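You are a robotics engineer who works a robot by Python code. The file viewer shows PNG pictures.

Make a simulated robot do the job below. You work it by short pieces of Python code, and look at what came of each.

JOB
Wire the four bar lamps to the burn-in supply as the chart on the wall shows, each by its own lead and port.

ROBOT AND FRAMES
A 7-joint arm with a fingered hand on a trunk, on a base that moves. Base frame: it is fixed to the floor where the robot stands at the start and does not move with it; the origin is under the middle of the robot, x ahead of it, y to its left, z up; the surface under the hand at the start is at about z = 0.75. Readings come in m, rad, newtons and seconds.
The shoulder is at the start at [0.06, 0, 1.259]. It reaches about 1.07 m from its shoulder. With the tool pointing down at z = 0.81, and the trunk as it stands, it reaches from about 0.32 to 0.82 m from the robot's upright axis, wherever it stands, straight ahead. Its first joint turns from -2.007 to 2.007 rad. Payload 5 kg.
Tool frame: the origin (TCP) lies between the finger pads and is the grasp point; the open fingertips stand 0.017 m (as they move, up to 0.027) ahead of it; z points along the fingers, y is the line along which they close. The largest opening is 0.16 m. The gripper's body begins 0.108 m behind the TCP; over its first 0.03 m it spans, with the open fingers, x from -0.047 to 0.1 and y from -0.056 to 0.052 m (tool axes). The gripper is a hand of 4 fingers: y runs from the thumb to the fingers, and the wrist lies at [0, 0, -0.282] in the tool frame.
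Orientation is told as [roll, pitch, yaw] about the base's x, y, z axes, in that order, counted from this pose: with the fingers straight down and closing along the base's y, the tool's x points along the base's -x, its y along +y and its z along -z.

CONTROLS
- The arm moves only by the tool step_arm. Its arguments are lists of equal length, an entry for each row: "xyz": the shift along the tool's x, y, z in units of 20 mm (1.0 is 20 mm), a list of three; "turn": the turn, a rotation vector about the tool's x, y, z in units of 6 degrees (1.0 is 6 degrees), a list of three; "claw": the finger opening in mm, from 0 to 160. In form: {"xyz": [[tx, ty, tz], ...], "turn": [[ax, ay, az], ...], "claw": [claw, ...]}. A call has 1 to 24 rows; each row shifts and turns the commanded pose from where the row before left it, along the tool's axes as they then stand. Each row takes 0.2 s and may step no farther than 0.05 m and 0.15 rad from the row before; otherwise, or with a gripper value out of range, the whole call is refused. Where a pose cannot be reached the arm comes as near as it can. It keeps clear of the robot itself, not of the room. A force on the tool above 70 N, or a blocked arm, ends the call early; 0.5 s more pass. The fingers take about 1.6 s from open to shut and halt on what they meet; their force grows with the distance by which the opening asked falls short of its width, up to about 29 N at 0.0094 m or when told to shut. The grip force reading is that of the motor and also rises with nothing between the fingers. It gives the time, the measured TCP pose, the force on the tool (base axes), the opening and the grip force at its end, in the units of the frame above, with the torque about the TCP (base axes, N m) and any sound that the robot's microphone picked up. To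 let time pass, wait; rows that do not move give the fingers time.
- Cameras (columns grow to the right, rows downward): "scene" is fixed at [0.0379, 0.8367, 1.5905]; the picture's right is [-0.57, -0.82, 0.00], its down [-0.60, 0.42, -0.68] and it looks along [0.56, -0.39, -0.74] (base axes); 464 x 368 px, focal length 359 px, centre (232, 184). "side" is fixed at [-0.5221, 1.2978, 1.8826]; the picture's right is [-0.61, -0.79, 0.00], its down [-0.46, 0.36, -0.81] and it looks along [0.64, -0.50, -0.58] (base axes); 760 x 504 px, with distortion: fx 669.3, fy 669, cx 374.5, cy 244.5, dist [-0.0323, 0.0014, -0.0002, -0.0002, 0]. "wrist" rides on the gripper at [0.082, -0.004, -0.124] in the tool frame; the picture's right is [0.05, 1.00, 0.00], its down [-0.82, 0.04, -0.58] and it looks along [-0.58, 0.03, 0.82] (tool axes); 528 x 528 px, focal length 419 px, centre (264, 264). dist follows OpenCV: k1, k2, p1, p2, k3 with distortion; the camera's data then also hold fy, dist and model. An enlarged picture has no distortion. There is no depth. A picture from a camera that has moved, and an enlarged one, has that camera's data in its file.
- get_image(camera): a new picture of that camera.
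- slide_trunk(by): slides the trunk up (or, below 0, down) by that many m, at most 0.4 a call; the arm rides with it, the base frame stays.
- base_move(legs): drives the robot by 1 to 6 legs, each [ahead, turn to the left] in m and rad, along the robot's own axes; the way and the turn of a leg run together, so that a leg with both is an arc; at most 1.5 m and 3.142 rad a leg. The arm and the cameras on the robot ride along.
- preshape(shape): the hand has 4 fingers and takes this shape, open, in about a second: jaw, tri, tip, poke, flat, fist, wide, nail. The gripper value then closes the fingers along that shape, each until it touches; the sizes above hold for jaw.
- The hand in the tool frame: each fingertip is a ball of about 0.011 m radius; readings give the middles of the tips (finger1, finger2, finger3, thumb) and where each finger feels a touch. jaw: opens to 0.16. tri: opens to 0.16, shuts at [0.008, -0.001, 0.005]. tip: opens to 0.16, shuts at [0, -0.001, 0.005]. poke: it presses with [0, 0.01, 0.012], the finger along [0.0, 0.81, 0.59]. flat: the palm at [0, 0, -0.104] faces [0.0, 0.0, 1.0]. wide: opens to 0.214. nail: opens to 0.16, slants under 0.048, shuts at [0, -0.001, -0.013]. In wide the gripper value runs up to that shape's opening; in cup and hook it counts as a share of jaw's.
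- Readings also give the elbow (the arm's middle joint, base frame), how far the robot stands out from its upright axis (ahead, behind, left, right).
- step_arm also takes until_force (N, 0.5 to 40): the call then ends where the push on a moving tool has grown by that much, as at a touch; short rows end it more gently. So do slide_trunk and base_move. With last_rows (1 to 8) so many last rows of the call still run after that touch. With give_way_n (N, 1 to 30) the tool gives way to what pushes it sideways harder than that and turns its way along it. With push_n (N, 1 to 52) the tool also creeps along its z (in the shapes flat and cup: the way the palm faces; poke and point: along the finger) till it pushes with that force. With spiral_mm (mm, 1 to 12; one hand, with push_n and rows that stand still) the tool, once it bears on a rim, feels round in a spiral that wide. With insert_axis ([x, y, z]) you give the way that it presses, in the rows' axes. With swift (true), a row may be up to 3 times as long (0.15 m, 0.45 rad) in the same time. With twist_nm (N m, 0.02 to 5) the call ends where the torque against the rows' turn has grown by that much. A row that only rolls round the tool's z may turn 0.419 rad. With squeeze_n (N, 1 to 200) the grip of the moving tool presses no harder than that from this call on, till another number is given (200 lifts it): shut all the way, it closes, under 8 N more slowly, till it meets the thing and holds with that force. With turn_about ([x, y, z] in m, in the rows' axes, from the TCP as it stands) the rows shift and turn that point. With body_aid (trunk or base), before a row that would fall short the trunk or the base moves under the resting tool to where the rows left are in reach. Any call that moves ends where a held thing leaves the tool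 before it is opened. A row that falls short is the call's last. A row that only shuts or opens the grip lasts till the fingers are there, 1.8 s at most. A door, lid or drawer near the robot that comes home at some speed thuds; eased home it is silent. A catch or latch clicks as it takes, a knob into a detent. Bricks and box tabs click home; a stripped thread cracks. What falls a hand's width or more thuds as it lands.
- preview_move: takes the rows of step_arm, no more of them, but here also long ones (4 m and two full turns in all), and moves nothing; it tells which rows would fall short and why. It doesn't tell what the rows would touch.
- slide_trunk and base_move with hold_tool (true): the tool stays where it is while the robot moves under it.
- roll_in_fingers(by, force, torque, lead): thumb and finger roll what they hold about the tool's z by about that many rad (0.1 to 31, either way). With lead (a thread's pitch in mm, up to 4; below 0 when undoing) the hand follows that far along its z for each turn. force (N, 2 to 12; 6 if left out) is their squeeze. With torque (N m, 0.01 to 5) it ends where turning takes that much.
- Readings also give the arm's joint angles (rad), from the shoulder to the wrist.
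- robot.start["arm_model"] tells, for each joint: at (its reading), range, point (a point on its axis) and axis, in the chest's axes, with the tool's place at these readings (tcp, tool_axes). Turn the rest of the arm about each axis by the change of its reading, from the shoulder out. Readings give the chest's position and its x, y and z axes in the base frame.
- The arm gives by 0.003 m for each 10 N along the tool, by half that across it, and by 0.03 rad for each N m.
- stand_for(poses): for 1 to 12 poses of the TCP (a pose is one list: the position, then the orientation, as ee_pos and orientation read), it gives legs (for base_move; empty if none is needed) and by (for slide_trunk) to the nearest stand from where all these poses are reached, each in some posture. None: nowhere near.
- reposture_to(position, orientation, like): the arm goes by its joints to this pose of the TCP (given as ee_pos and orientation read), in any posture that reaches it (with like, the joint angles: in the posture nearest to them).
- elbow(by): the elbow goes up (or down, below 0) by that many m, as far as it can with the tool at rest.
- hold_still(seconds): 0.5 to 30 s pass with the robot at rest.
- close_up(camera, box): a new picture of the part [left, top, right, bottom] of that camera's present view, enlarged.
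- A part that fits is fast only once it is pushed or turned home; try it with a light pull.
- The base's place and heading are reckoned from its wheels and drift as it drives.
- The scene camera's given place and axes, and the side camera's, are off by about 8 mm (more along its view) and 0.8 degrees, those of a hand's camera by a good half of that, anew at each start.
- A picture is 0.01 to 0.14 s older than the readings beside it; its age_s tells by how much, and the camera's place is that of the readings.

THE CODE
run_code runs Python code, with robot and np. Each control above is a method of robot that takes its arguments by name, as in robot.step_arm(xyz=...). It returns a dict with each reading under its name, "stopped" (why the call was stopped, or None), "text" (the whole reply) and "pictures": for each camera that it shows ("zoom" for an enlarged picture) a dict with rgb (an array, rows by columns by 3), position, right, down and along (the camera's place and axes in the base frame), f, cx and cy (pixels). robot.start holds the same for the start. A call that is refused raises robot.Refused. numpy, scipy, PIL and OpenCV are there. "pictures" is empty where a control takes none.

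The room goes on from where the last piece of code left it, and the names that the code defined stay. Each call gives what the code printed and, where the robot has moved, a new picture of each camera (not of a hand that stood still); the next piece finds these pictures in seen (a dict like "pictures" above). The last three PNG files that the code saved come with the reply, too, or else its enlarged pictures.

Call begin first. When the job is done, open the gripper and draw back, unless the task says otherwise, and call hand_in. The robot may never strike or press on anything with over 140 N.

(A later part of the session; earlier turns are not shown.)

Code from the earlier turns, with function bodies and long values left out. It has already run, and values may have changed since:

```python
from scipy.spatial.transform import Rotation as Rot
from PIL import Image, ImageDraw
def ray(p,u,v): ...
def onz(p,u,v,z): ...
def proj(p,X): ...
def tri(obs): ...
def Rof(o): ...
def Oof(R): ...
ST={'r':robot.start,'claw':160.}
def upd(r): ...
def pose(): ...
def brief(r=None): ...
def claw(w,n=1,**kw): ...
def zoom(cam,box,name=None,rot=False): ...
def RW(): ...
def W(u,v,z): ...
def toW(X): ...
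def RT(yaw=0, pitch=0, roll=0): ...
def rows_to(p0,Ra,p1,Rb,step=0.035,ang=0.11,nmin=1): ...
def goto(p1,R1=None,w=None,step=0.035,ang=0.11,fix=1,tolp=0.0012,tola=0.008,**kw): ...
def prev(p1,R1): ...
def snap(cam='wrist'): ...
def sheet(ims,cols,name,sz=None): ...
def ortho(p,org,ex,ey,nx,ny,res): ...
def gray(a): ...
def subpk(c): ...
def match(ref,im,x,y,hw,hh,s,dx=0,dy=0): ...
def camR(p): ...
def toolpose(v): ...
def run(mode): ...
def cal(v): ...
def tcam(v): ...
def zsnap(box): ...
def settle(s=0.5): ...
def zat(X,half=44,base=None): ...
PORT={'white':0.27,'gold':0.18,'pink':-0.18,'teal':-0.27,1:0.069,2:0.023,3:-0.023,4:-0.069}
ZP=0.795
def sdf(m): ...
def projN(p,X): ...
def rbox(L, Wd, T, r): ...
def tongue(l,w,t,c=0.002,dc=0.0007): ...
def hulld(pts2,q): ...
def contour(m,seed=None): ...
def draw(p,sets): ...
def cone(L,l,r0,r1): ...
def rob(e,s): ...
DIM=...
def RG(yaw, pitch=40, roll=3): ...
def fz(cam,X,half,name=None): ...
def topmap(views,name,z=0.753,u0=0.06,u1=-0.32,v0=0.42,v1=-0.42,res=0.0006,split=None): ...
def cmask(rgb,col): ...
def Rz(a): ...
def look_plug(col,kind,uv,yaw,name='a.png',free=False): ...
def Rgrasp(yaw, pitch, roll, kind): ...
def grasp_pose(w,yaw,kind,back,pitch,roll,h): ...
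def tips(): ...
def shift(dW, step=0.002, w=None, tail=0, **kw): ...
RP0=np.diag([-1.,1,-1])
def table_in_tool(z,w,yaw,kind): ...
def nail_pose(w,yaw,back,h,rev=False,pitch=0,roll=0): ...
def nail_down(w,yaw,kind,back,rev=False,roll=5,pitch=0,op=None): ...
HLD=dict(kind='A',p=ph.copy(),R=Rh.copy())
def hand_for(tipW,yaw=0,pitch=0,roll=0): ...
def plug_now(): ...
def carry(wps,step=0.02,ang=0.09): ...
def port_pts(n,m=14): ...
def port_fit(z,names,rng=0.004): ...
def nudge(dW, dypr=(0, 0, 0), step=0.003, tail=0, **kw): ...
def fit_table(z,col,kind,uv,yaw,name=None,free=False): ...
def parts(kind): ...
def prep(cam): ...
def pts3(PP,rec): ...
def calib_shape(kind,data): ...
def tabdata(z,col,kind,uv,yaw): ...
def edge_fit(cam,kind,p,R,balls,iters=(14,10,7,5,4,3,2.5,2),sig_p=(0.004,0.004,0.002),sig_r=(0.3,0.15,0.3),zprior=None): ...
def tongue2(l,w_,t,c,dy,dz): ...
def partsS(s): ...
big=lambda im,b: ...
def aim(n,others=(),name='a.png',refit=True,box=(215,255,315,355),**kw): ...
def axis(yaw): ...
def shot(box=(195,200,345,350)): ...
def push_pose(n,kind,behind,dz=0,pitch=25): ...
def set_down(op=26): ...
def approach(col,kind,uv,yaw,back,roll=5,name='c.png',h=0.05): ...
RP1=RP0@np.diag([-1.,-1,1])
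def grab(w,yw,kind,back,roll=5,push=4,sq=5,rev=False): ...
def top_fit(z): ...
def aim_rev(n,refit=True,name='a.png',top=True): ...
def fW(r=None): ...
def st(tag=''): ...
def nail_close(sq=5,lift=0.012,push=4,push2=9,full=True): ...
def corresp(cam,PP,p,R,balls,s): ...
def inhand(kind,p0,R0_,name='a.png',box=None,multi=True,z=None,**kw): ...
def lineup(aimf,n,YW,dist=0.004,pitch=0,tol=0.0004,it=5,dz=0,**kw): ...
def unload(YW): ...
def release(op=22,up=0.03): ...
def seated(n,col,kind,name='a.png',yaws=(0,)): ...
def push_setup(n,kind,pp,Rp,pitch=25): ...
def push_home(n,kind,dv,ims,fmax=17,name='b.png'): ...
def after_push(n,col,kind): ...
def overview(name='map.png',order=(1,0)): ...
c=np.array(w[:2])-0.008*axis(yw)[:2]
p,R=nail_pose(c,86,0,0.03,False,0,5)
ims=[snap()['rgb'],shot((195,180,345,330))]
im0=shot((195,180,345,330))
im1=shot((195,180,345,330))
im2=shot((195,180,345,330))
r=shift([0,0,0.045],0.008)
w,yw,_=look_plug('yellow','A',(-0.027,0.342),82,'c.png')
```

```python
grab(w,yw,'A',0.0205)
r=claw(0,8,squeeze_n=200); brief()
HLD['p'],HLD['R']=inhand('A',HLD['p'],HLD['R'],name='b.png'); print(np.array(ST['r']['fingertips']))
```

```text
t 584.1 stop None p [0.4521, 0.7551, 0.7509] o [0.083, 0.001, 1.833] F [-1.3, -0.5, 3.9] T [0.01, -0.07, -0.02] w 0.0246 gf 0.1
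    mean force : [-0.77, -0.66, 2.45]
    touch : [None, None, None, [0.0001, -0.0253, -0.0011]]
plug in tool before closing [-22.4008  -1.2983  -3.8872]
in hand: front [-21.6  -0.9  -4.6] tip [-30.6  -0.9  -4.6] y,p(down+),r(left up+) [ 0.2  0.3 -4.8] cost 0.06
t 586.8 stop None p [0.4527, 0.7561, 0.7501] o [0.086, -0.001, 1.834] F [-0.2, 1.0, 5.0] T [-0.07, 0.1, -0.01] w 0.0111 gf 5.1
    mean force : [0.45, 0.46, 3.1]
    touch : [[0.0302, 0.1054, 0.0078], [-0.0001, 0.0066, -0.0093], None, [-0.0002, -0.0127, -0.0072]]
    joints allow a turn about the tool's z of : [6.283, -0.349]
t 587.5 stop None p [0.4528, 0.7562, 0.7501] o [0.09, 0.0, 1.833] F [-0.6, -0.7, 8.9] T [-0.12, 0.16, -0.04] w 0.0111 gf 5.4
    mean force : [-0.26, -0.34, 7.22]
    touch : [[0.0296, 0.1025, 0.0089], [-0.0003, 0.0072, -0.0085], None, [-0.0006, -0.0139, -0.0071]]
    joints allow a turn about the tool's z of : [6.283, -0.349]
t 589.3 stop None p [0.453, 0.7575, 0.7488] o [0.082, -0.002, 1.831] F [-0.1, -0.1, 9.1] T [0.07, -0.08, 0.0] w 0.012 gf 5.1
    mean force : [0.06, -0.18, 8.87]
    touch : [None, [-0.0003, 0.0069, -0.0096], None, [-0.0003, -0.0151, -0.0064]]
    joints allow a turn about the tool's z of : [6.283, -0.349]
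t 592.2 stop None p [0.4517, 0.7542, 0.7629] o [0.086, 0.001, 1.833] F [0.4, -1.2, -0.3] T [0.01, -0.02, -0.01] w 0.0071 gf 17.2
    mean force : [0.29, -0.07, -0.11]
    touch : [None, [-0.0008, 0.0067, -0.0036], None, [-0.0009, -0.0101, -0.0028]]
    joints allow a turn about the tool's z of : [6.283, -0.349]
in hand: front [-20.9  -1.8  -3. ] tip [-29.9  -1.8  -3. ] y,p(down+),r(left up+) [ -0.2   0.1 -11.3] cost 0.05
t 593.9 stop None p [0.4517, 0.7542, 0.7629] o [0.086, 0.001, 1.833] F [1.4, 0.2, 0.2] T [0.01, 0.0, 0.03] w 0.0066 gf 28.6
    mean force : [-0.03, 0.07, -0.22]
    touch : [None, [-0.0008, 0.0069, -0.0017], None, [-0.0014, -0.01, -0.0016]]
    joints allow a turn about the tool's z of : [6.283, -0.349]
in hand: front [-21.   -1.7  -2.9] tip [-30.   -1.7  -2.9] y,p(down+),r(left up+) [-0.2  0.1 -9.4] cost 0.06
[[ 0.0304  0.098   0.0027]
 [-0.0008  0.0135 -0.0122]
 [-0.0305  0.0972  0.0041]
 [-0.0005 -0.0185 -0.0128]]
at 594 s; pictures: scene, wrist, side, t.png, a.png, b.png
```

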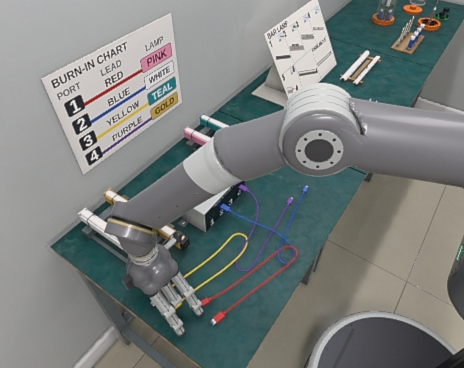

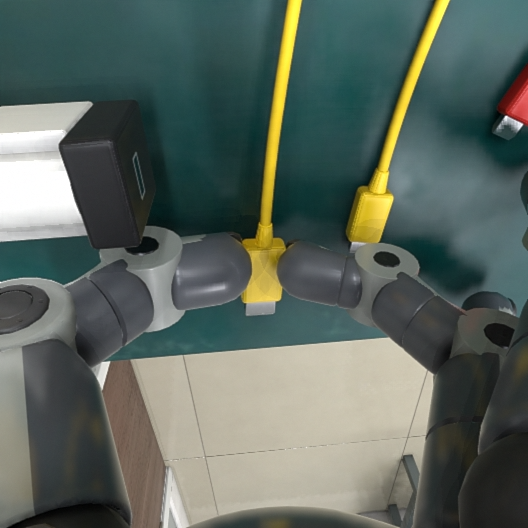

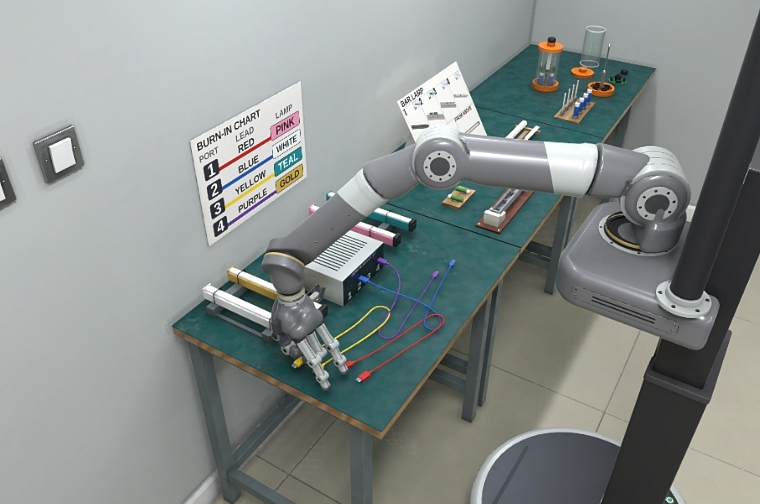

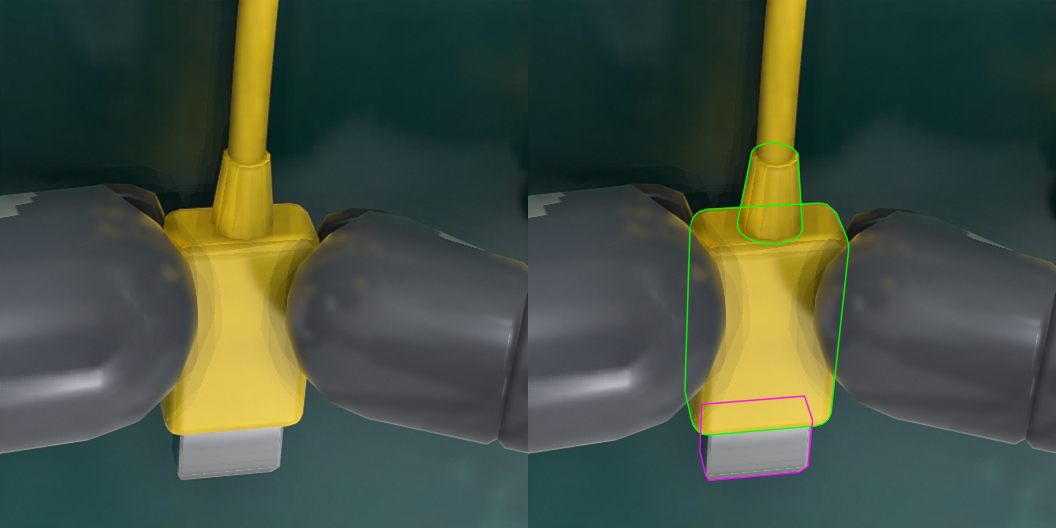

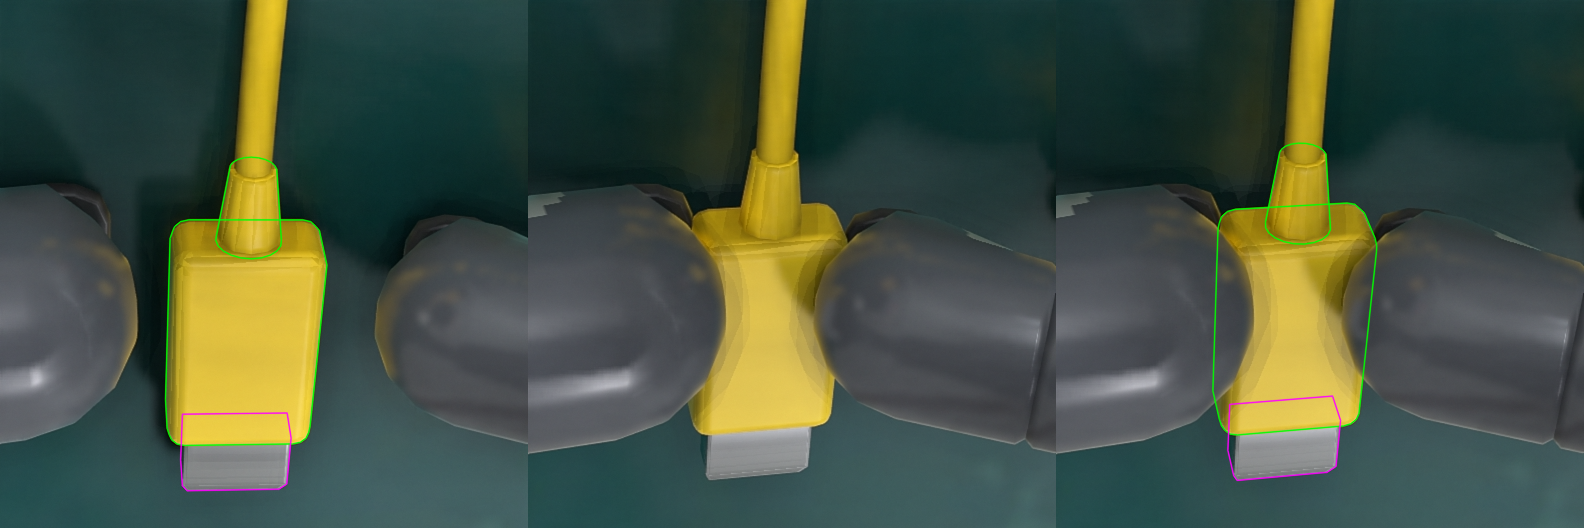

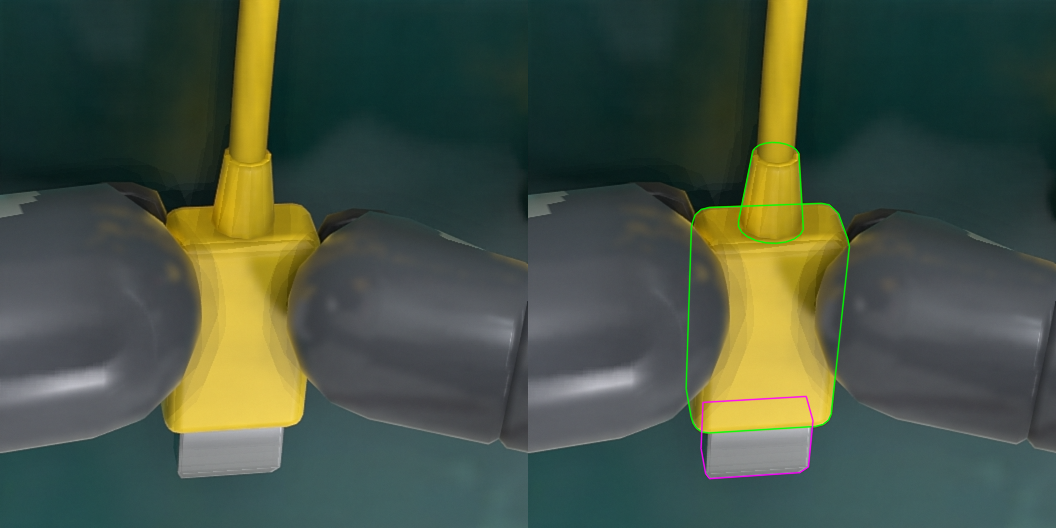

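```python
def box_d(P,c,h,r):
    q=np.abs(P-c)-(h-r); return np.linalg.norm(np.maximum(q,0),axis=1)+np.minimum(q.max(1),0)-r
def seg(a,b,n=14): return np.linspace(a,b,n)
def plug_d(P,v,kind='A'):
    D=DIM[kind]; d=box_d(P,np.array([-D['L']/2,v,ZP]),np.array([D['L'],D['W'],D['T']])/2,0.002)
    for u,rr in zip(np.linspace(-D['L'],-D['L']-0.03,16),np.r_[np.linspace(0.0034,0.0024,5),[0.00175]*11]):
        d=np.minimum(d,np.linalg.norm(P-[u,v,ZP],axis=1)-rr)
    return d
def clear(n,yaw,pitch,depth,ph,Rh,nb,kind='A',ft=None,proll=0,idle=0.098):
    # plug pose (work frame): passes through the port mouth
    Rp=Rot.from_euler('ZYX',[yaw,pitch,proll],degrees=True).as_matrix()
    tip=np.array([0,PORT[n],ZP])+Rp@[depth,0,0]-np.array([0,0,0])
    tip[1:]-=(Rp@[depth/2,0,0])[1:]
    R=Rp@Rh.T; p=tip-R@(ph+Rh@[DIM[kind]['tl'],0,0])
    th=np.r_[seg([0,-0.0185,-0.0128],[0,-0.041,-0.020]),seg([0,-0.041,-0.020],[0,-0.062,-0.048])]@R.T+p
    fi=np.r_[seg([0,0.0135,-0.0122],[0,0.0375,-0.0185]),seg([0,0.0375,-0.0185],[0,0.058,-0.046])]@R.T+p
    idl=np.array([[-0.03,idle,0.004],[0.03,idle,0.004]])@R.T+p
    ct=min([plug_d(th,PORT[m]).min() for m in nb]+[1])-0.013; cf=min([plug_d(fi,PORT[m]).min() for m in nb]+[1])-0.011
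    ci=box_d(idl,np.array([0.06,0,0.7925]),np.array([0.06,0.098,0.0425]),0.001).min()-0.011
    return np.round(np.array([ct,cf,ci])*1000,1)
for z in (-0.003,-0.005):
  for yaw in (9,12):
    for pitch in (0,6):
        print('z',z,'yaw',yaw,'pitch',pitch,[ (rr,clear(3,yaw,pitch,0.0055,np.array([-0.021,-0.0017,z]),RP0@Rot.from_euler('x',rr,degrees=True).as_matrix(),(2,4)).tolist()) for rr in (-9,-4,0,3,6,11)])
```

```text
z -0.003 yaw 9 pitch 0 [(-9, [-7.6, 8.6, -0.9]), (-4, [-4.5, 5.2, -0.8]), (0, [-2.1, 2.6, -0.8]), (3, [-0.2, 0.6, -0.9]), (6, [1.6, -1.2, -1.0]), (11, [4.5, -3.8, -1.3])]
z -0.003 yaw 9 pitch 6 [(-9, [-4.9, 10.4, -1.7]), (-4, [-1.8, 7.0, -0.8]), (0, [0.7, 4.3, -0.1]), (3, [2.4, 2.3, 0.4]), (6, [4.2, 0.4, 0.8]), (11, [7.0, -2.5, 1.4])]
z -0.003 yaw 12 pitch 0 [(-9, [-7.8, 9.9, 4.3]), (-4, [-4.8, 6.6, 4.4]), (0, [-2.4, 4.1, 4.3]), (3, [-0.6, 2.3, 4.2]), (6, [1.1, 0.6, 4.1]), (11, [3.9, -1.7, 3.7])]
z -0.003 yaw 12 pitch 6 [(-9, [-5.0, 11.4, 3.5]), (-4, [-2.0, 8.1, 4.4]), (0, [0.3, 5.5, 5.1]), (3, [2.1, 3.6, 5.5]), (6, [3.8, 1.8, 5.9]), (11, [6.5, -0.8, 6.4])]
z -0.005 yaw 9 pitch 0 [(-9, [-9.5, 6.8, -0.8]), (-4, [-6.4, 3.5, -0.8]), (0, [-4.0, 0.9, -0.8]), (3, [-2.1, -0.9, -0.9]), (6, [-0.3, -2.5, -1.1]), (11, [2.6, -4.7, -1.4])]
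z -0.005 yaw 9 pitch 6 [(-9, [-6.7, 8.6, -1.5]), (-4, [-3.7, 5.2, -0.5]), (0, [-1.2, 2.6, 0.1]), (3, [0.6, 0.7, 0.6]), (6, [2.3, -1.1, 1.0]), (11, [5.1, -3.7, 1.5])]
z -0.005 yaw 12 pitch 0 [(-9, [-9.7, 8.1, 4.4]), (-4, [-6.7, 5.0, 4.4]), (0, [-4.3, 2.6, 4.3]), (3, [-2.5, 0.9, 4.2]), (6, [-0.8, -0.5, 4.0]), (11, [2.0, -2.3, 3.6])]
z -0.005 yaw 12 pitch 6 [(-9, [-6.9, 9.6, 3.7]), (-4, [-3.9, 6.4, 4.7]), (0, [-1.6, 3.9, 5.3]), (3, [0.2, 2.1, 5.7]), (6, [1.9, 0.5, 6.1]), (11, [4.6, -1.7, 6.5])]
at 594 s; pictures: none, as the robot has not moved
```

```python
print(plug_now())
ok=carry([((-0.026,0.365,0.768),70),((-0.005,0.367,0.764),38)],step=0.01,ang=0.06)
r=shift([0,0,-0.014],0.001,until_force=2.5); brief(); print(plug_now())
r=claw(26,3); r=shift([0,0,0.04],0.008)
p,R=nail_pose((-0.012,0.3615),38,0.021,0.045,False,0,-2); r=goto(p,R,w=26,fix=0)
w,yw,_=look_plug('yellow','A',(-0.012,0.3615),38,'c.png'); print(tips())
```

```text
(array([-0.0285,  0.3464,  0.7656]), array([84.372 ,  0.1538, -4.4823]))
(array([-0.0259,  0.3674,  0.7678]), array([69.9996, -0.2331,  0.4462])) F [0.8, -0.2, -0.3] w 0.0062 29.1 [-0.436  1.436  0.141  0.848 -0.332  1.143 -2.656]
(array([-0.0034,  0.3708,  0.7654]), array([39.3447,  0.3374, -0.4148])) F [2.2, 8.1, 1.5] w 0.0061 29.3 [-0.461  1.419  0.082  0.887 -0.185  1.028 -2.145]
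t 599.1 stop stopped in row 3: the force on the tool changed by as much as was asked; the commanded pose now lies on the row's line, as far along as the tool got p [0.4439, 0.7908, 0.7635] o [0.149, 0.007, 1.048] F [-0.1, 2.1, 0.9] T [-0.07, -0.06, 0.06] w 0.0058 gf 29.0
    touch : [None, [-0.0012, 0.007, -0.0024], None, [-0.0018, -0.01, -0.0018]]
    joints allow a turn about the tool's z of : [5.76, -1.047]
    stopped in row 3 : the force on the tool changed by as much as was asked; the commanded pose now lies on the row's line, as far along as the tool got
(array([-0.0033,  0.3712,  0.7659]), array([39.4012,  0.508 , -0.8737]))
yellow A front at [-0.0191  0.369   0.7544] yaw 63.0 tilt [-0.0001  0.0001] inliers 221 / 252
[[-0.1287  0.4286  0.8046]
 [-0.043   0.3675  0.8054]
 [-0.081   0.4664  0.8067]
 [-0.0128  0.329   0.8093]]
at 604 s; pictures: scene, wrist, side, c.png
```

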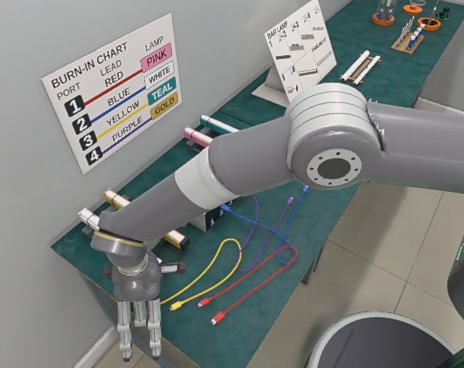

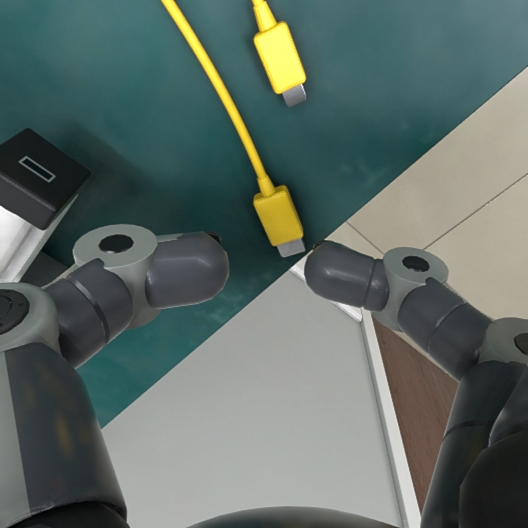

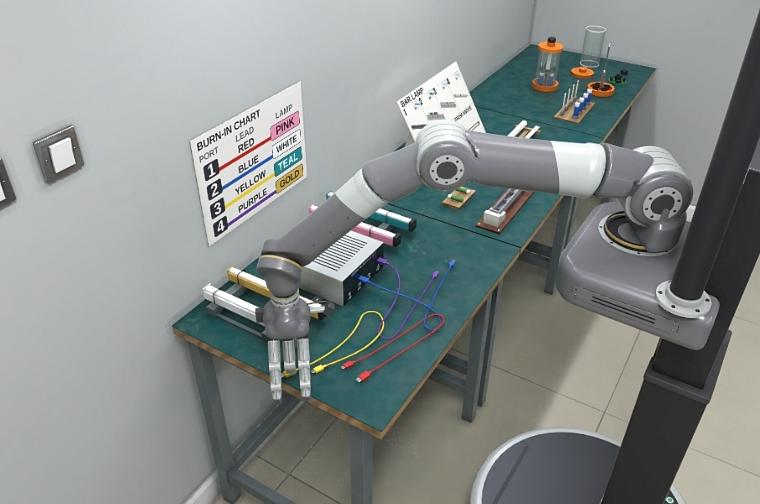

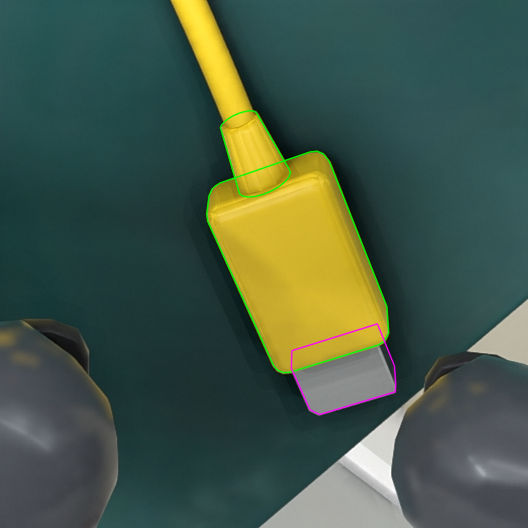

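```python
c=np.array(w[:2])-0.021*axis(yw)[:2]; print(c)
p,R=nail_pose(c,51,0,0.045,False,0,-2); r=goto(p,R,w=26,step=0.008,fix=0); st('45')
p,R=nail_pose(c,51,0,0.02,False,0,-2); r=goto(p,R,w=26,step=0.004,fix=0,until_force=5); st('20'); assert not r['stopped']
nail_down(c,51,'A',0,roll=-2,op=26)
ims=[snap()['rgb'],shot((195,180,345,330))]; sheet(ims,2,'a.png'); print(tips())
```

```text
[-0.0286  0.3503]
45 F(u,v,z) [0.7 0.1 0.1] w 0.0257 idle None None thumb None fing None  
20 F(u,v,z) [-0.6 -0.6  0.6] w 0.0257 idle None None thumb None fing None  
t 612.9 stop None p [0.4424, 0.7891, 0.7484] o [-0.036, 0.001, 1.249] F [-0.2, 0.2, 0.1] T [0.01, -0.01, -0.03] w 0.0266 gf 0.1
    mean force : [0.28, -0.29, 0.6]
    touch : [None, [0.0, 0.0242, -0.001], None, None]
[[-0.1455  0.4076  0.7576]
 [-0.0493  0.3683  0.7597]
 [-0.1074  0.4551  0.7594]
 [-0.0101  0.3366  0.7626]]
at 613 s; pictures: scene, wrist, side, a.png
```

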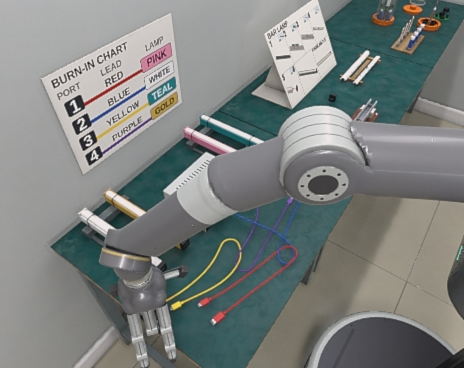

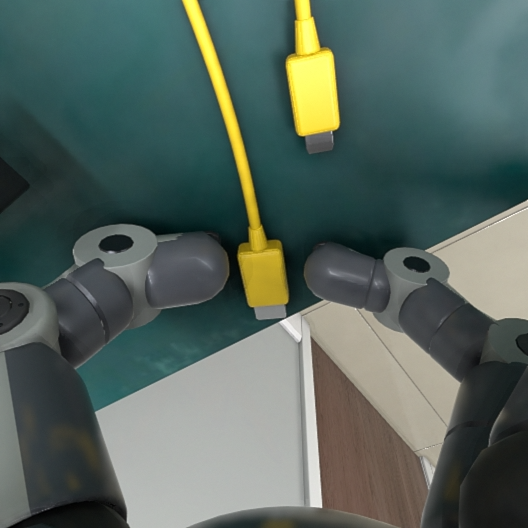

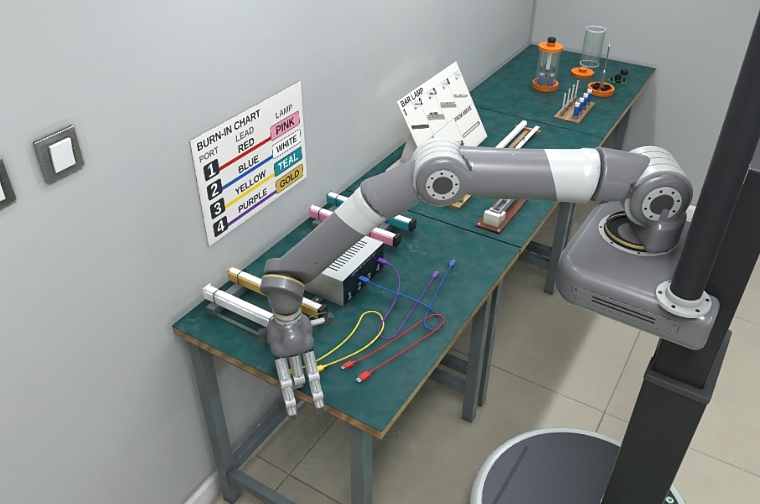

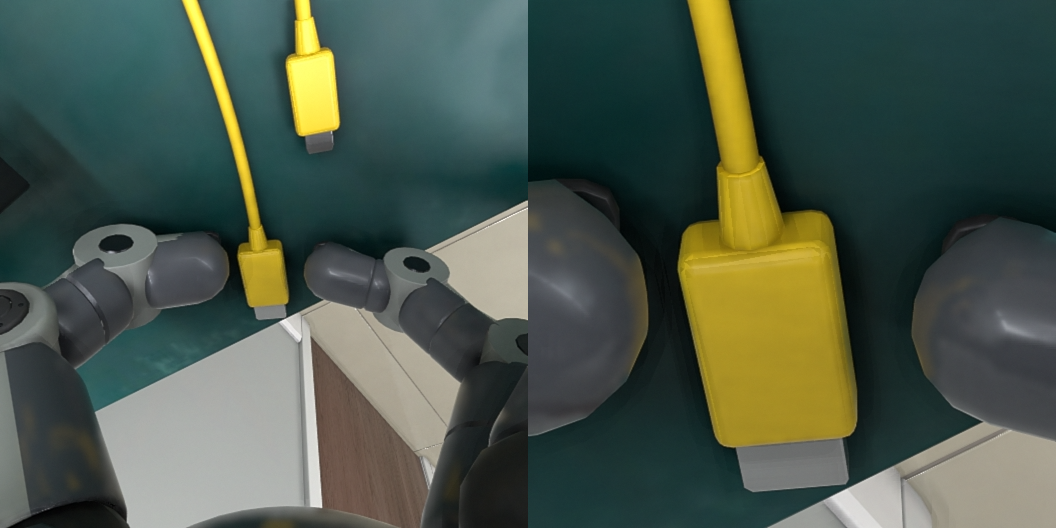

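```python
box=(195,180,345,330); zg=cal(zsnap(box)); pt,Rt=table_in_tool(zg,w,yw,'A'); print(pt*1000)
pf,Rf=inhand('A',pt,Rt,name=None,z=zg['raw']); im0=ST['im']
cc=pf+Rf@[-0.0205,0,0]; print('pinch spot in tool',cc*1000)
p,R=pose(); d=RW().T@R@[cc[0],cc[1]+0.002,0]; d[2]=0
shift([0,0,0.0015]); shift(d,0.002,tail=1); shift([0,0,-0.003],0.00075,until_force=2.5)
r=claw(ST['claw'],3,push_n=4)
r=claw(0,3,push_n=4,squeeze_n=5); brief(); im1=shot(box)
sheet([im0,im1],2,'a.png')
```

```text
[-20.0875   1.3495  -6.1086]
in hand: front [-19.9   1.7  -6.1] tip [-28.7   3.5  -6.1] y,p(down+),r(left up+) [11.6  0.   1.8] cost 0.04
pinch spot in tool [ 0.2088 -2.4189 -6.0731]
t 617.9 stop None p [0.4438, 0.788, 0.7487] o [-0.032, 0.001, 1.245] F [-1.7, 0.4, 2.2] T [-0.03, 0.06, -0.09] w 0.0136 gf 5.2
    mean force : [-1.05, 0.32, 2.66]
    touch : [[0.0369, 0.0997, -0.0043], [-0.0004, 0.0108, -0.0069], None, [0.0027, -0.0091, -0.0106]]
    joints allow a turn about the tool's z of : [5.76, -1.047]
at 618 s; pictures: scene, wrist, side, a.png
```

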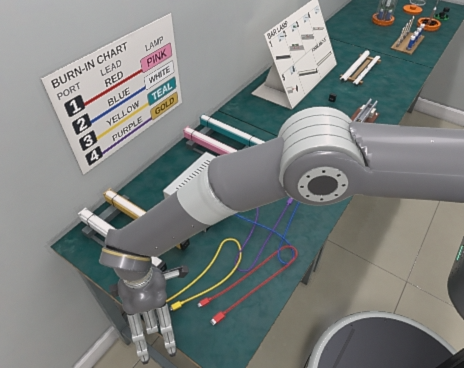

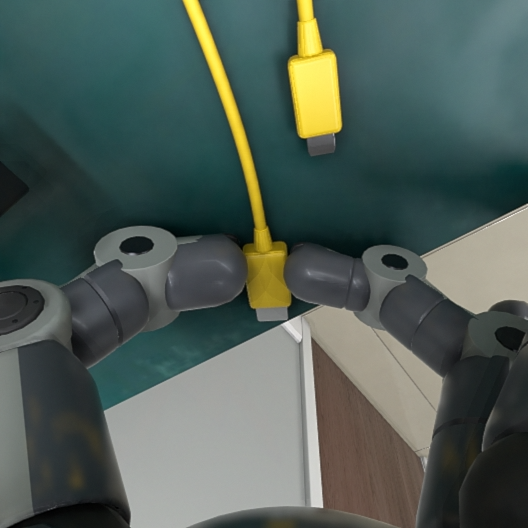

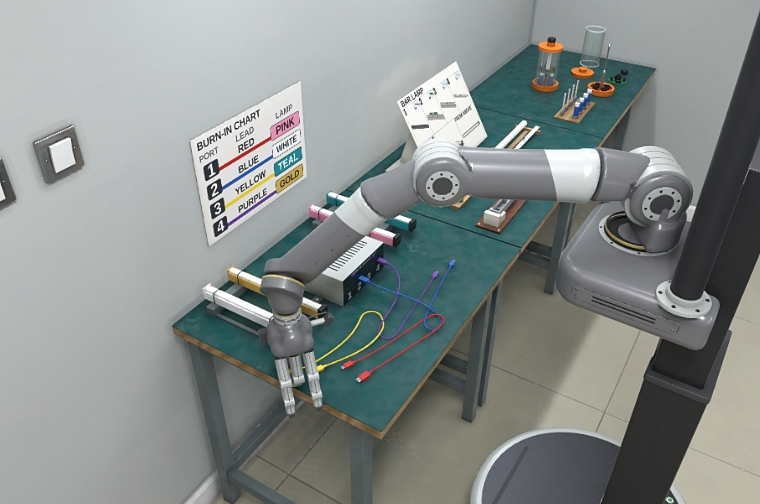

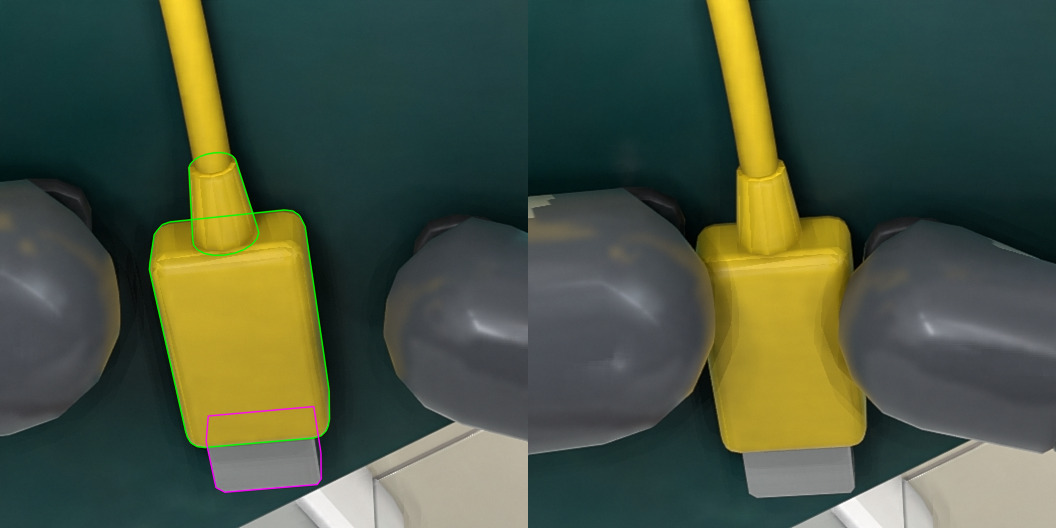

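```python
r=claw(0,4,squeeze_n=12); brief(); ims=[shot(box)]
r=shift([0,0,0.003],0.001,tail=1); brief(); ims.append(shot(box))
r=claw(0,8,squeeze_n=200); brief(); ims.append(shot(box))
r=shift([0,0,0.010],0.002,tail=2); brief()
sheet(ims,3,'a.png')
HLD.update(kind='A',box=box,RP=RP0)
HLD['p'],HLD['R']=inhand('A',[-0.021,-0.001,-0.004],RP0,name='b.png'); print(np.array(ST['r']['fingertips']))
```

```text
t 618.9 stop None p [0.4435, 0.7897, 0.7485] o [-0.03, 0.0, 1.245] F [-3.2, -0.1, 5.0] T [0.01, 0.16, -0.2] w 0.0122 gf 11.7
    mean force : [-2.56, 0.27, 4.89]
    touch : [[0.0374, 0.0982, -0.0049], [-0.0028, 0.0087, -0.0072], None, [0.0007, -0.0094, -0.0114]]
    joints allow a turn about the tool's z of : [5.76, -1.047]
t 620.0 stop None p [0.4416, 0.7895, 0.747] o [-0.031, 0.0, 1.239] F [-2.8, 1.8, 0.9] T [-0.01, 0.06, -0.25] w 0.0112 gf 12.9
    touch : [[0.0376, 0.0958, -0.0038], [-0.0035, 0.0082, -0.0084], None, [0.0002, -0.0089, -0.0101]]
    joints allow a turn about the tool's z of : [5.76, -1.047]
t 621.7 stop None p [0.4413, 0.7898, 0.7472] o [-0.033, 0.0, 1.237] F [-1.8, 2.7, 0.6] T [-0.01, 0.03, -0.34] w 0.0096 gf 29.3
    mean force : [-2.81, 2.07, 1.31]
    touch : [[0.0374, 0.0941, -0.0043], [-0.0037, 0.0069, -0.0062], None, [0.0015, -0.0091, -0.0082]]
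    joints allow a turn about the tool's z of : [5.76, -1.047]
t 623.2 stop None p [0.4414, 0.7883, 0.7589] o [-0.037, -0.004, 1.235] F [-2.9, 3.3, -1.3] T [0.03, -0.06, -0.4] w 0.0089 gf 28.9
    mean force : [-1.97, 4.58, -1.31]
    touch : [[0.0364, 0.096, 0.0052], [-0.003, 0.0064, -0.0074], None, [0.0023, -0.0095, -0.0086]]
    joints allow a turn about the tool's z of : [5.76, -1.047]
in hand: front [-19.6   0.1  -7.1] tip [-28.6   0.5  -7.1] y,p(down+),r(left up+) [ 2.7  0.1 -0.5] cost 0.10
[[ 0.0297  0.101   0.0023]
 [-0.0002  0.0151 -0.0112]
 [-0.0308  0.0946  0.0055]
 [-0.0003 -0.0177 -0.0148]]
at 623 s; pictures: scene, wrist, side, a.png, b.png
```

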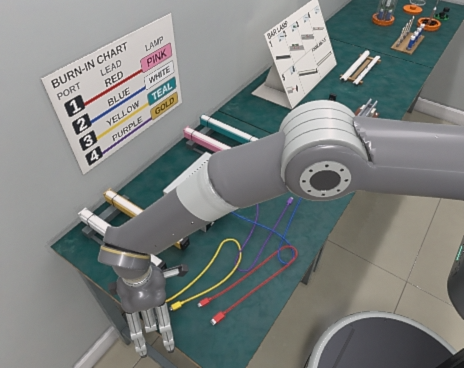

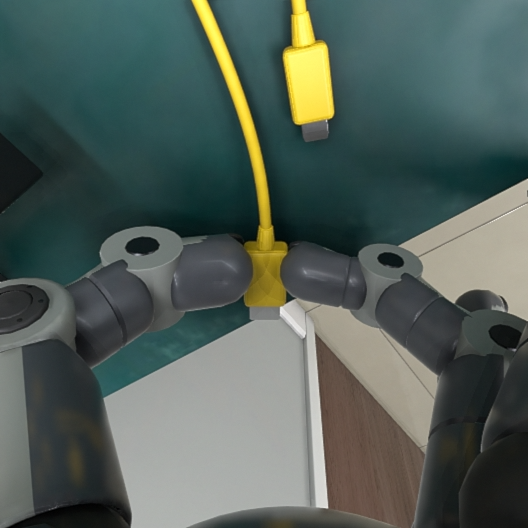

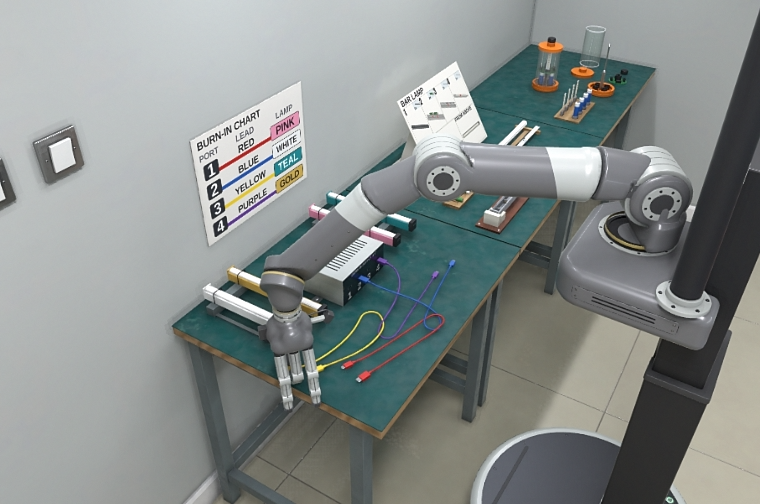

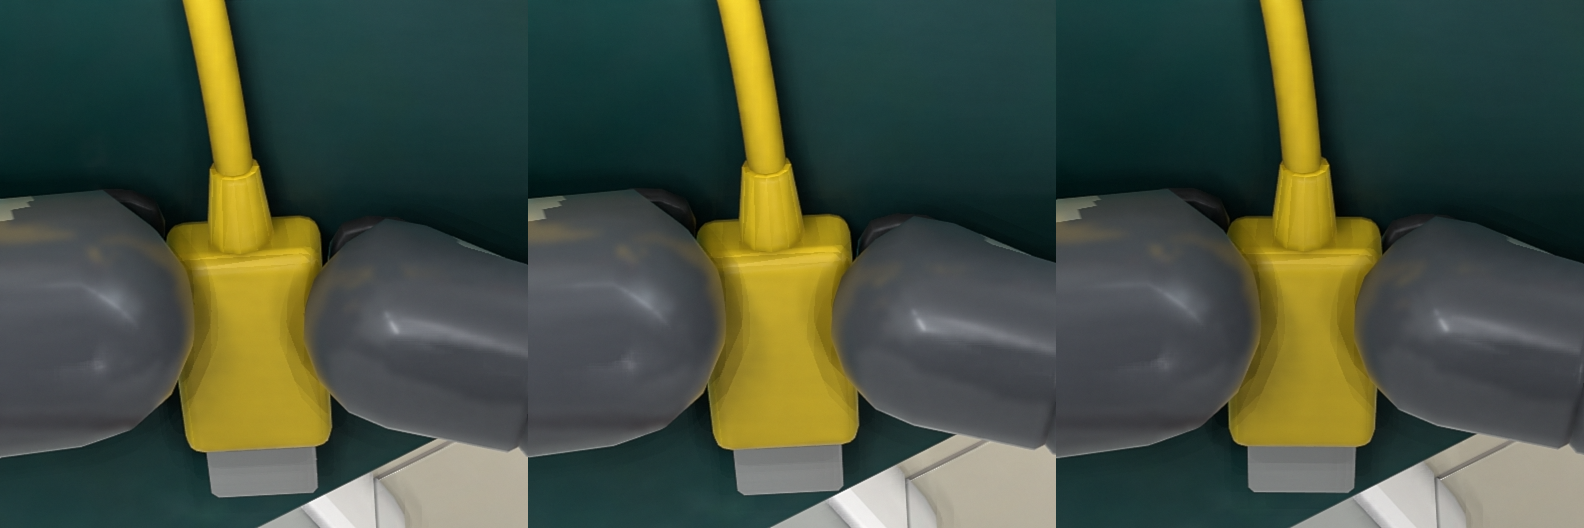

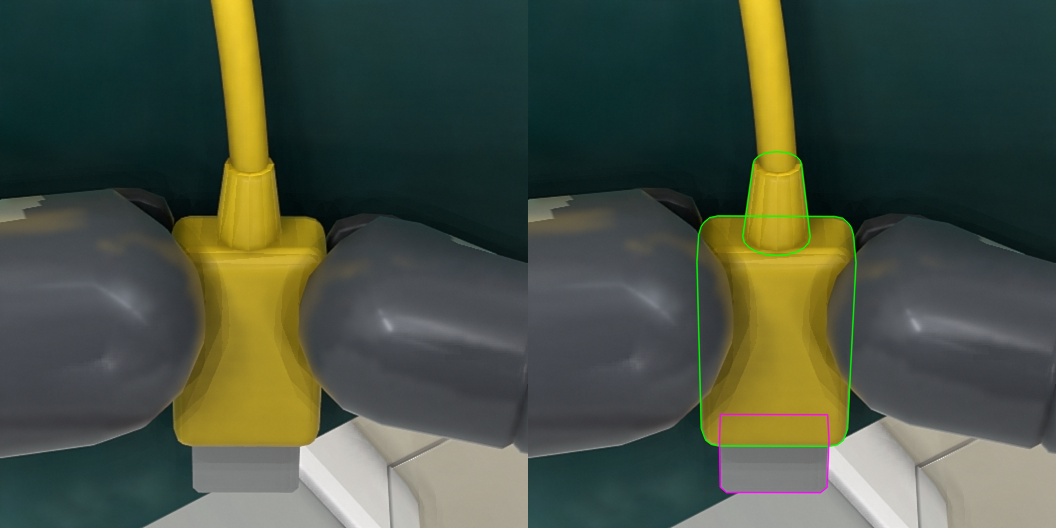

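```python
r=shift([0,0.005,0.002],0.002); r=shift([0,0,0.02],0.004,tail=2); brief()
HLD['p'],HLD['R']=inhand('A',HLD['p'],HLD['R'],name='b.png'); print(np.array(ST['r']['fingertips'])); print(plug_now())
```

```text
t 625.8 stop None p [0.4426, 0.7939, 0.782] o [-0.035, -0.001, 1.248] F [-0.1, 0.7, -0.4] T [-0.01, 0.04, 0.01] w 0.009 gf 29.0
    mean force : [0.13, 0.16, 0.16]
    touch : [None, [-0.0036, 0.0071, -0.0063], None, [0.0017, -0.0086, -0.0072]]
    joints allow a turn about the tool's z of : [5.76, -1.047]
in hand: front [-19.9   0.1  -6.8] tip [-28.9   0.5  -6.8] y,p(down+),r(left up+) [ 2.6 -0.3 -0.1] cost 0.13
[[ 0.03    0.0944  0.0039]
 [-0.0002  0.0151 -0.0112]
 [-0.0308  0.0946  0.0055]
 [-0.0003 -0.0177 -0.0148]]
(array([-0.0103,  0.38  ,  0.7888]), array([53.6549, -0.2715, -2.1489]))
at 626 s; pictures: scene, wrist, side, b.png
```

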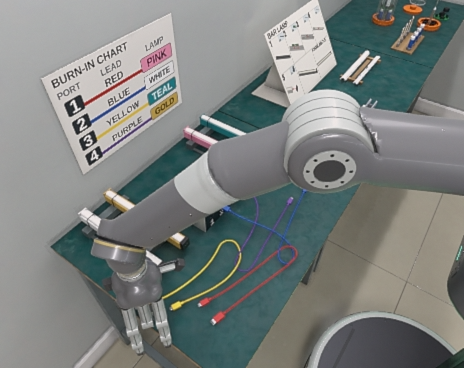

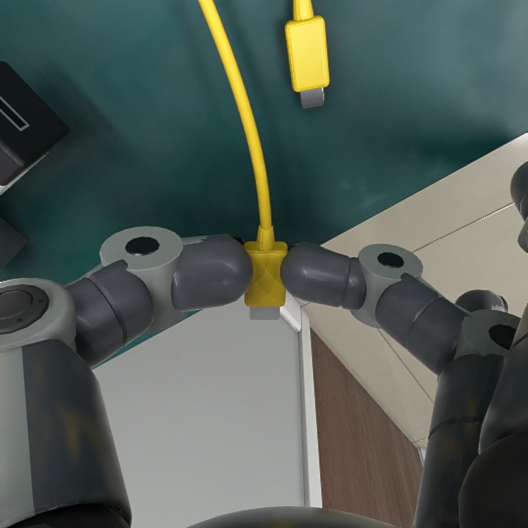

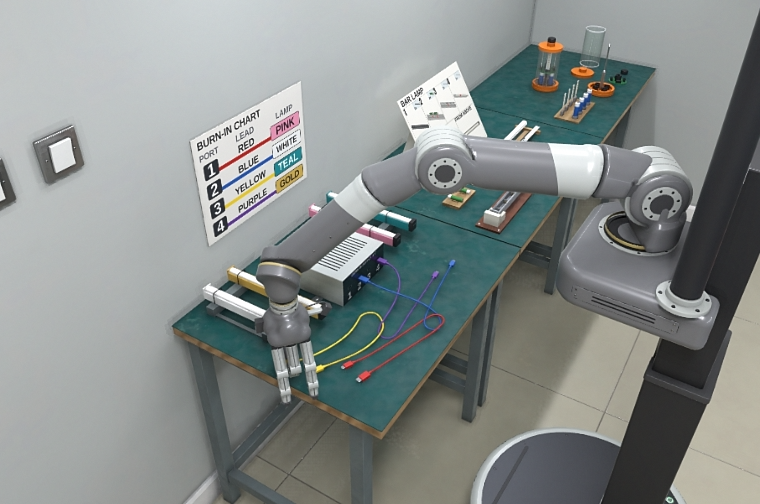

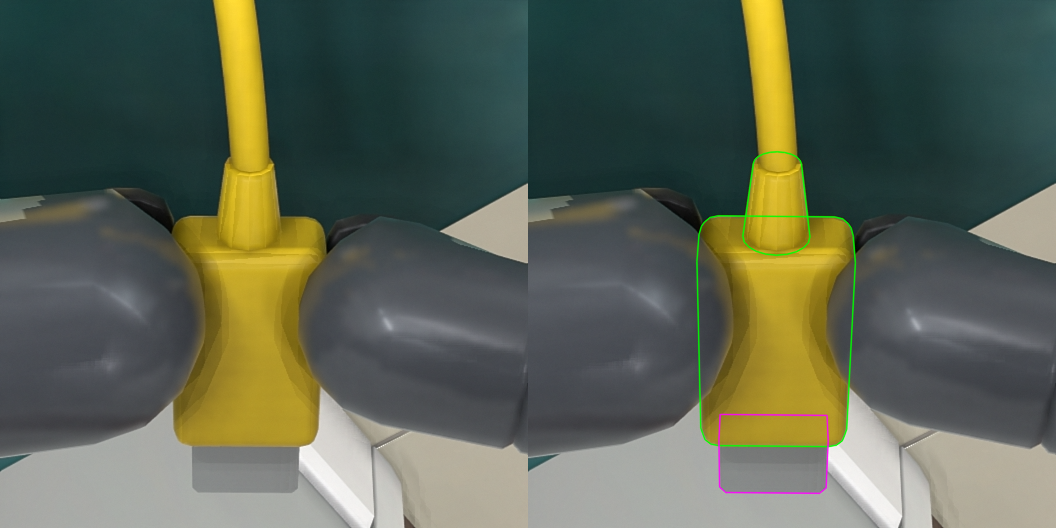

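```python
c=np.array([-0.030,0.356]); t=c+0.029*axis(49)[:2]
ok=carry([((t[0],t[1],0.775),49),((t[0],t[1],0.760),49)],step=0.005,ang=0.04); st('low'); print(tips())
r=shift([0,0,-0.008],0.00075,until_force=2.5); brief(); print(plug_now())
if plug_now()[0][2]<0.757:
    r=claw(26,4); r=shift([0,0,0.03],0.006)
    f=c+0.020*axis(49)[:2]
    w,yw,_=look_plug('yellow','A',f,52,'c.png'); print(tips())
```

```text
(array([-0.0109,  0.3759,  0.7741]), array([48.8903,  0.3233, -0.1142])) F [-0.7, -0.4, 0.4] w 0.009 29.0 [-0.553  1.375  0.026  0.956 -0.293  0.958 -2.073]
(array([-0.0112,  0.3784,  0.7605]), array([48.8307, -0.0957,  0.2681])) F [0.2, 1.0, 0.0] w 0.0088 28.8 [-0.55   1.41   0.035  0.93  -0.29   0.941 -2.072]
low F(u,v,z) [0.5 0.9 0. ] w 0.0088 idle None None thumb [0.0008, -0.0089, -0.008] fing [-0.0008, 0.0077, -0.0061]  
[[-0.1198  0.4009  0.7507]
 [-0.0402  0.3671  0.7663]
 [-0.0779  0.4449  0.7488]
 [-0.0178  0.3452  0.7685]]
t 629.9 stop stopped in row 8: the force on the tool changed by as much as was asked; the commanded pose now lies on the row's line, as far along as the tool got p [0.4386, 0.7932, 0.7487] o [0.007, 0.003, 1.164] F [0.0, -0.9, -0.2] T [0.02, 0.0, 0.02] w 0.0088 gf 28.4
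    touch : [None, [-0.0012, 0.0077, -0.0055], None, [0.0013, -0.0087, -0.0082]]
    joints allow a turn about the tool's z of : [5.76, -1.047]
    stopped in row 8 : the force on the tool changed by as much as was asked; the commanded pose now lies on the row's line, as far along as the tool got
(array([-0.0122,  0.379 ,  0.7554]), array([48.8307, -0.1529,  0.2655]))
yellow A front at [-0.0216  0.3733  0.7544] yaw 60.9 tilt [-0.      0.0002] inliers 246 / 258
[[-0.1418  0.4216  0.7943]
 [-0.0478  0.3735  0.7901]
 [-0.099   0.4631  0.7914]
 [-0.0128  0.3391  0.792 ]]
at 634 s; pictures: scene, wrist, side, c.png
```

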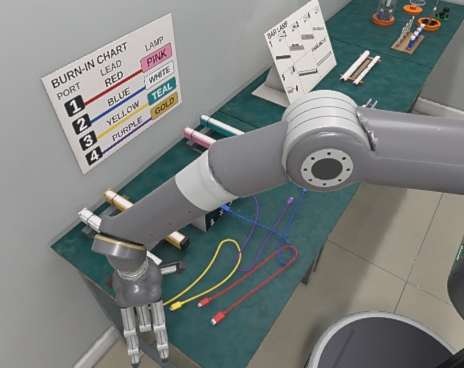

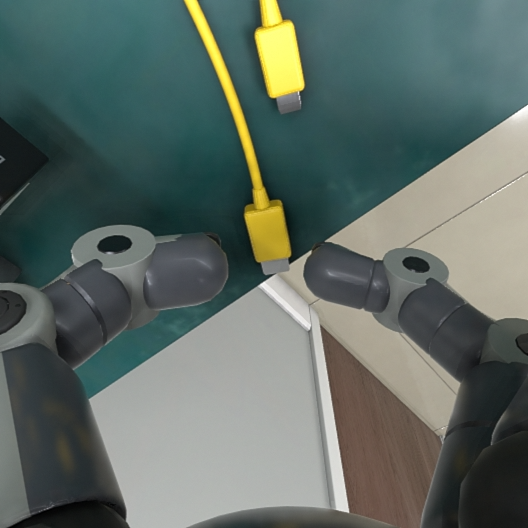

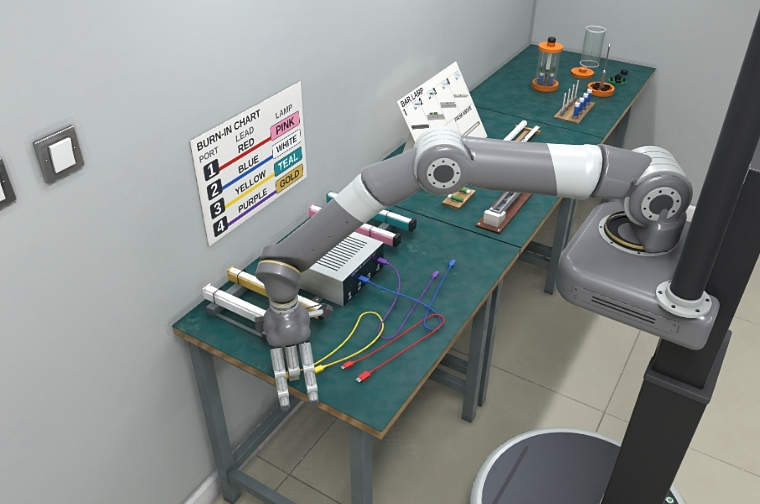

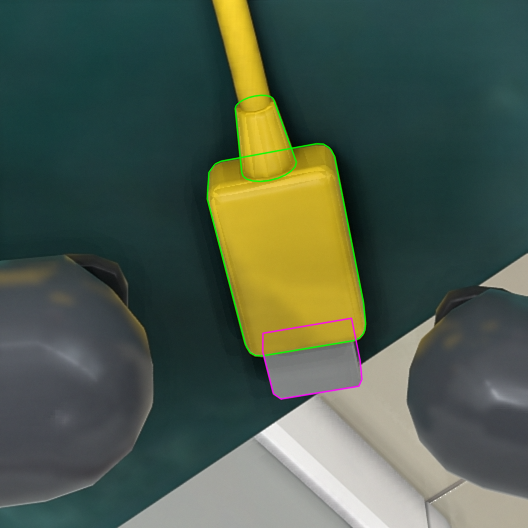

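```python
def grab2(w,yw,kind,back,hy,roll,op=26,push=4,sq=5,lift=(0,0,0.006),rev=False,push2=9):
    c=np.array(w[:2])-back*axis(yw)[:2]
    p,R=nail_pose(c,hy,0,0.028,rev,0,roll); r=goto(p,R,w=op,step=0.008,fix=0); st('hover')
    nail_down(c,hy,kind,0,roll=roll,op=op,rev=rev)
    box=(195,150,345,300) if rev else (195,180,345,330); HLD.update(kind=kind,box=box,RP=RP1 if rev else RP0)
    zg=cal(zsnap(box)); pt,Rt=table_in_tool(zg,w,yw,kind)
    pf,Rf=inhand(kind,pt,Rt,name=None,z=zg['raw']); ims=[ST['im']]
    cc=pf+Rf@[-back,0,0]; print('pinch spot in tool',cc*1000)
    p,R=pose(); d=RW().T@R@[cc[0],cc[1]+0.002,0]; d[2]=0
    if np.linalg.norm(d)>0.0009:
        shift([0,0,0.001]); shift(d,0.002,tail=1); shift([0,0,-0.003],0.00075,until_force=2.5)
    r=claw(ST['claw'],3,push_n=push)
    r=claw(0,3,push_n=push,squeeze_n=sq); st('closed'); ims.append(shot(box))
    r=claw(0,3,push_n=push2); r=claw(0,4,push_n=push2,squeeze_n=200); st('pressed')
    r=shift(lift,0.002,tail=1); r=shift([0,0,0.016],0.003,tail=1); r=claw(0,8,squeeze_n=200); st('lifted')
    HLD['p'],HLD['R']=inhand(kind,[(1 if rev else -1)*back,-0.002,-0.003],HLD['RP'],name='t.png',box=box)
    t=np.array(Image.open('t.png')); sheet(ims+[t[:,:528],t[:,528:]],4,'a.png',sz=400); os.remove('t.png'); print(np.array(ST['r']['fingertips']))
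import os
grab2(w,yw,'A',0.021,52,-5.5,lift=(0,0.005,0.007))
```

```text
hover F(u,v,z) [-0.2  0.1  0.6] w 0.0271 idle None None thumb None fing None  
t 640.4 stop None p [0.4406, 0.7894, 0.7501] o [-0.099, 0.004, 1.264] F [0.1, 0.4, 1.1] T [0.0, 0.05, -0.04] w 0.0266 gf 0.1
    mean force : [0.44, -0.27, 1.3]
    touch : [None, [0.0004, 0.0249, -0.002], None, None]
in hand: front [-21.9   3.5  -5. ] tip [-30.8   4.9  -5.1] y,p(down+),r(left up+) [ 8.8 -0.4  5.1] cost 0.04
pinch spot in tool [-1.1491  0.313  -4.8492]
closed F(u,v,z) [-0.8 -0.5  4.3] w 0.0112 idle [0.0385, 0.0952, -0.0098] None thumb [0.0014, -0.0124, -0.0087] fing [-0.0026, 0.0081, -0.0055]  
pressed F(u,v,z) [-1.8  0.3  9.1] w 0.0104 idle [0.0369, 0.0927, -0.0103] None thumb [0.0012, -0.0115, -0.008] fing [-0.0049, 0.0056, -0.0041]  
lifted F(u,v,z) [-0.1 -0.3 -0.1] w 0.0069 idle None None thumb [0.0001, -0.0111, -0.0049] fing [-0.0001, 0.0049, -0.0027]  
in hand: front [-20.4  -3.   -4.3] tip [-29.4  -3.   -4.2] y,p(down+),r(left up+) [0.5 0.3 6.1] cost 0.17
[[ 0.0302  0.0949  0.0039]
 [ 0.0008  0.0119 -0.012 ]
 [-0.0296  0.1019  0.0019]
 [ 0.0002 -0.0188 -0.0137]]
at 653 s; pictures: scene, wrist, side, a.png
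```

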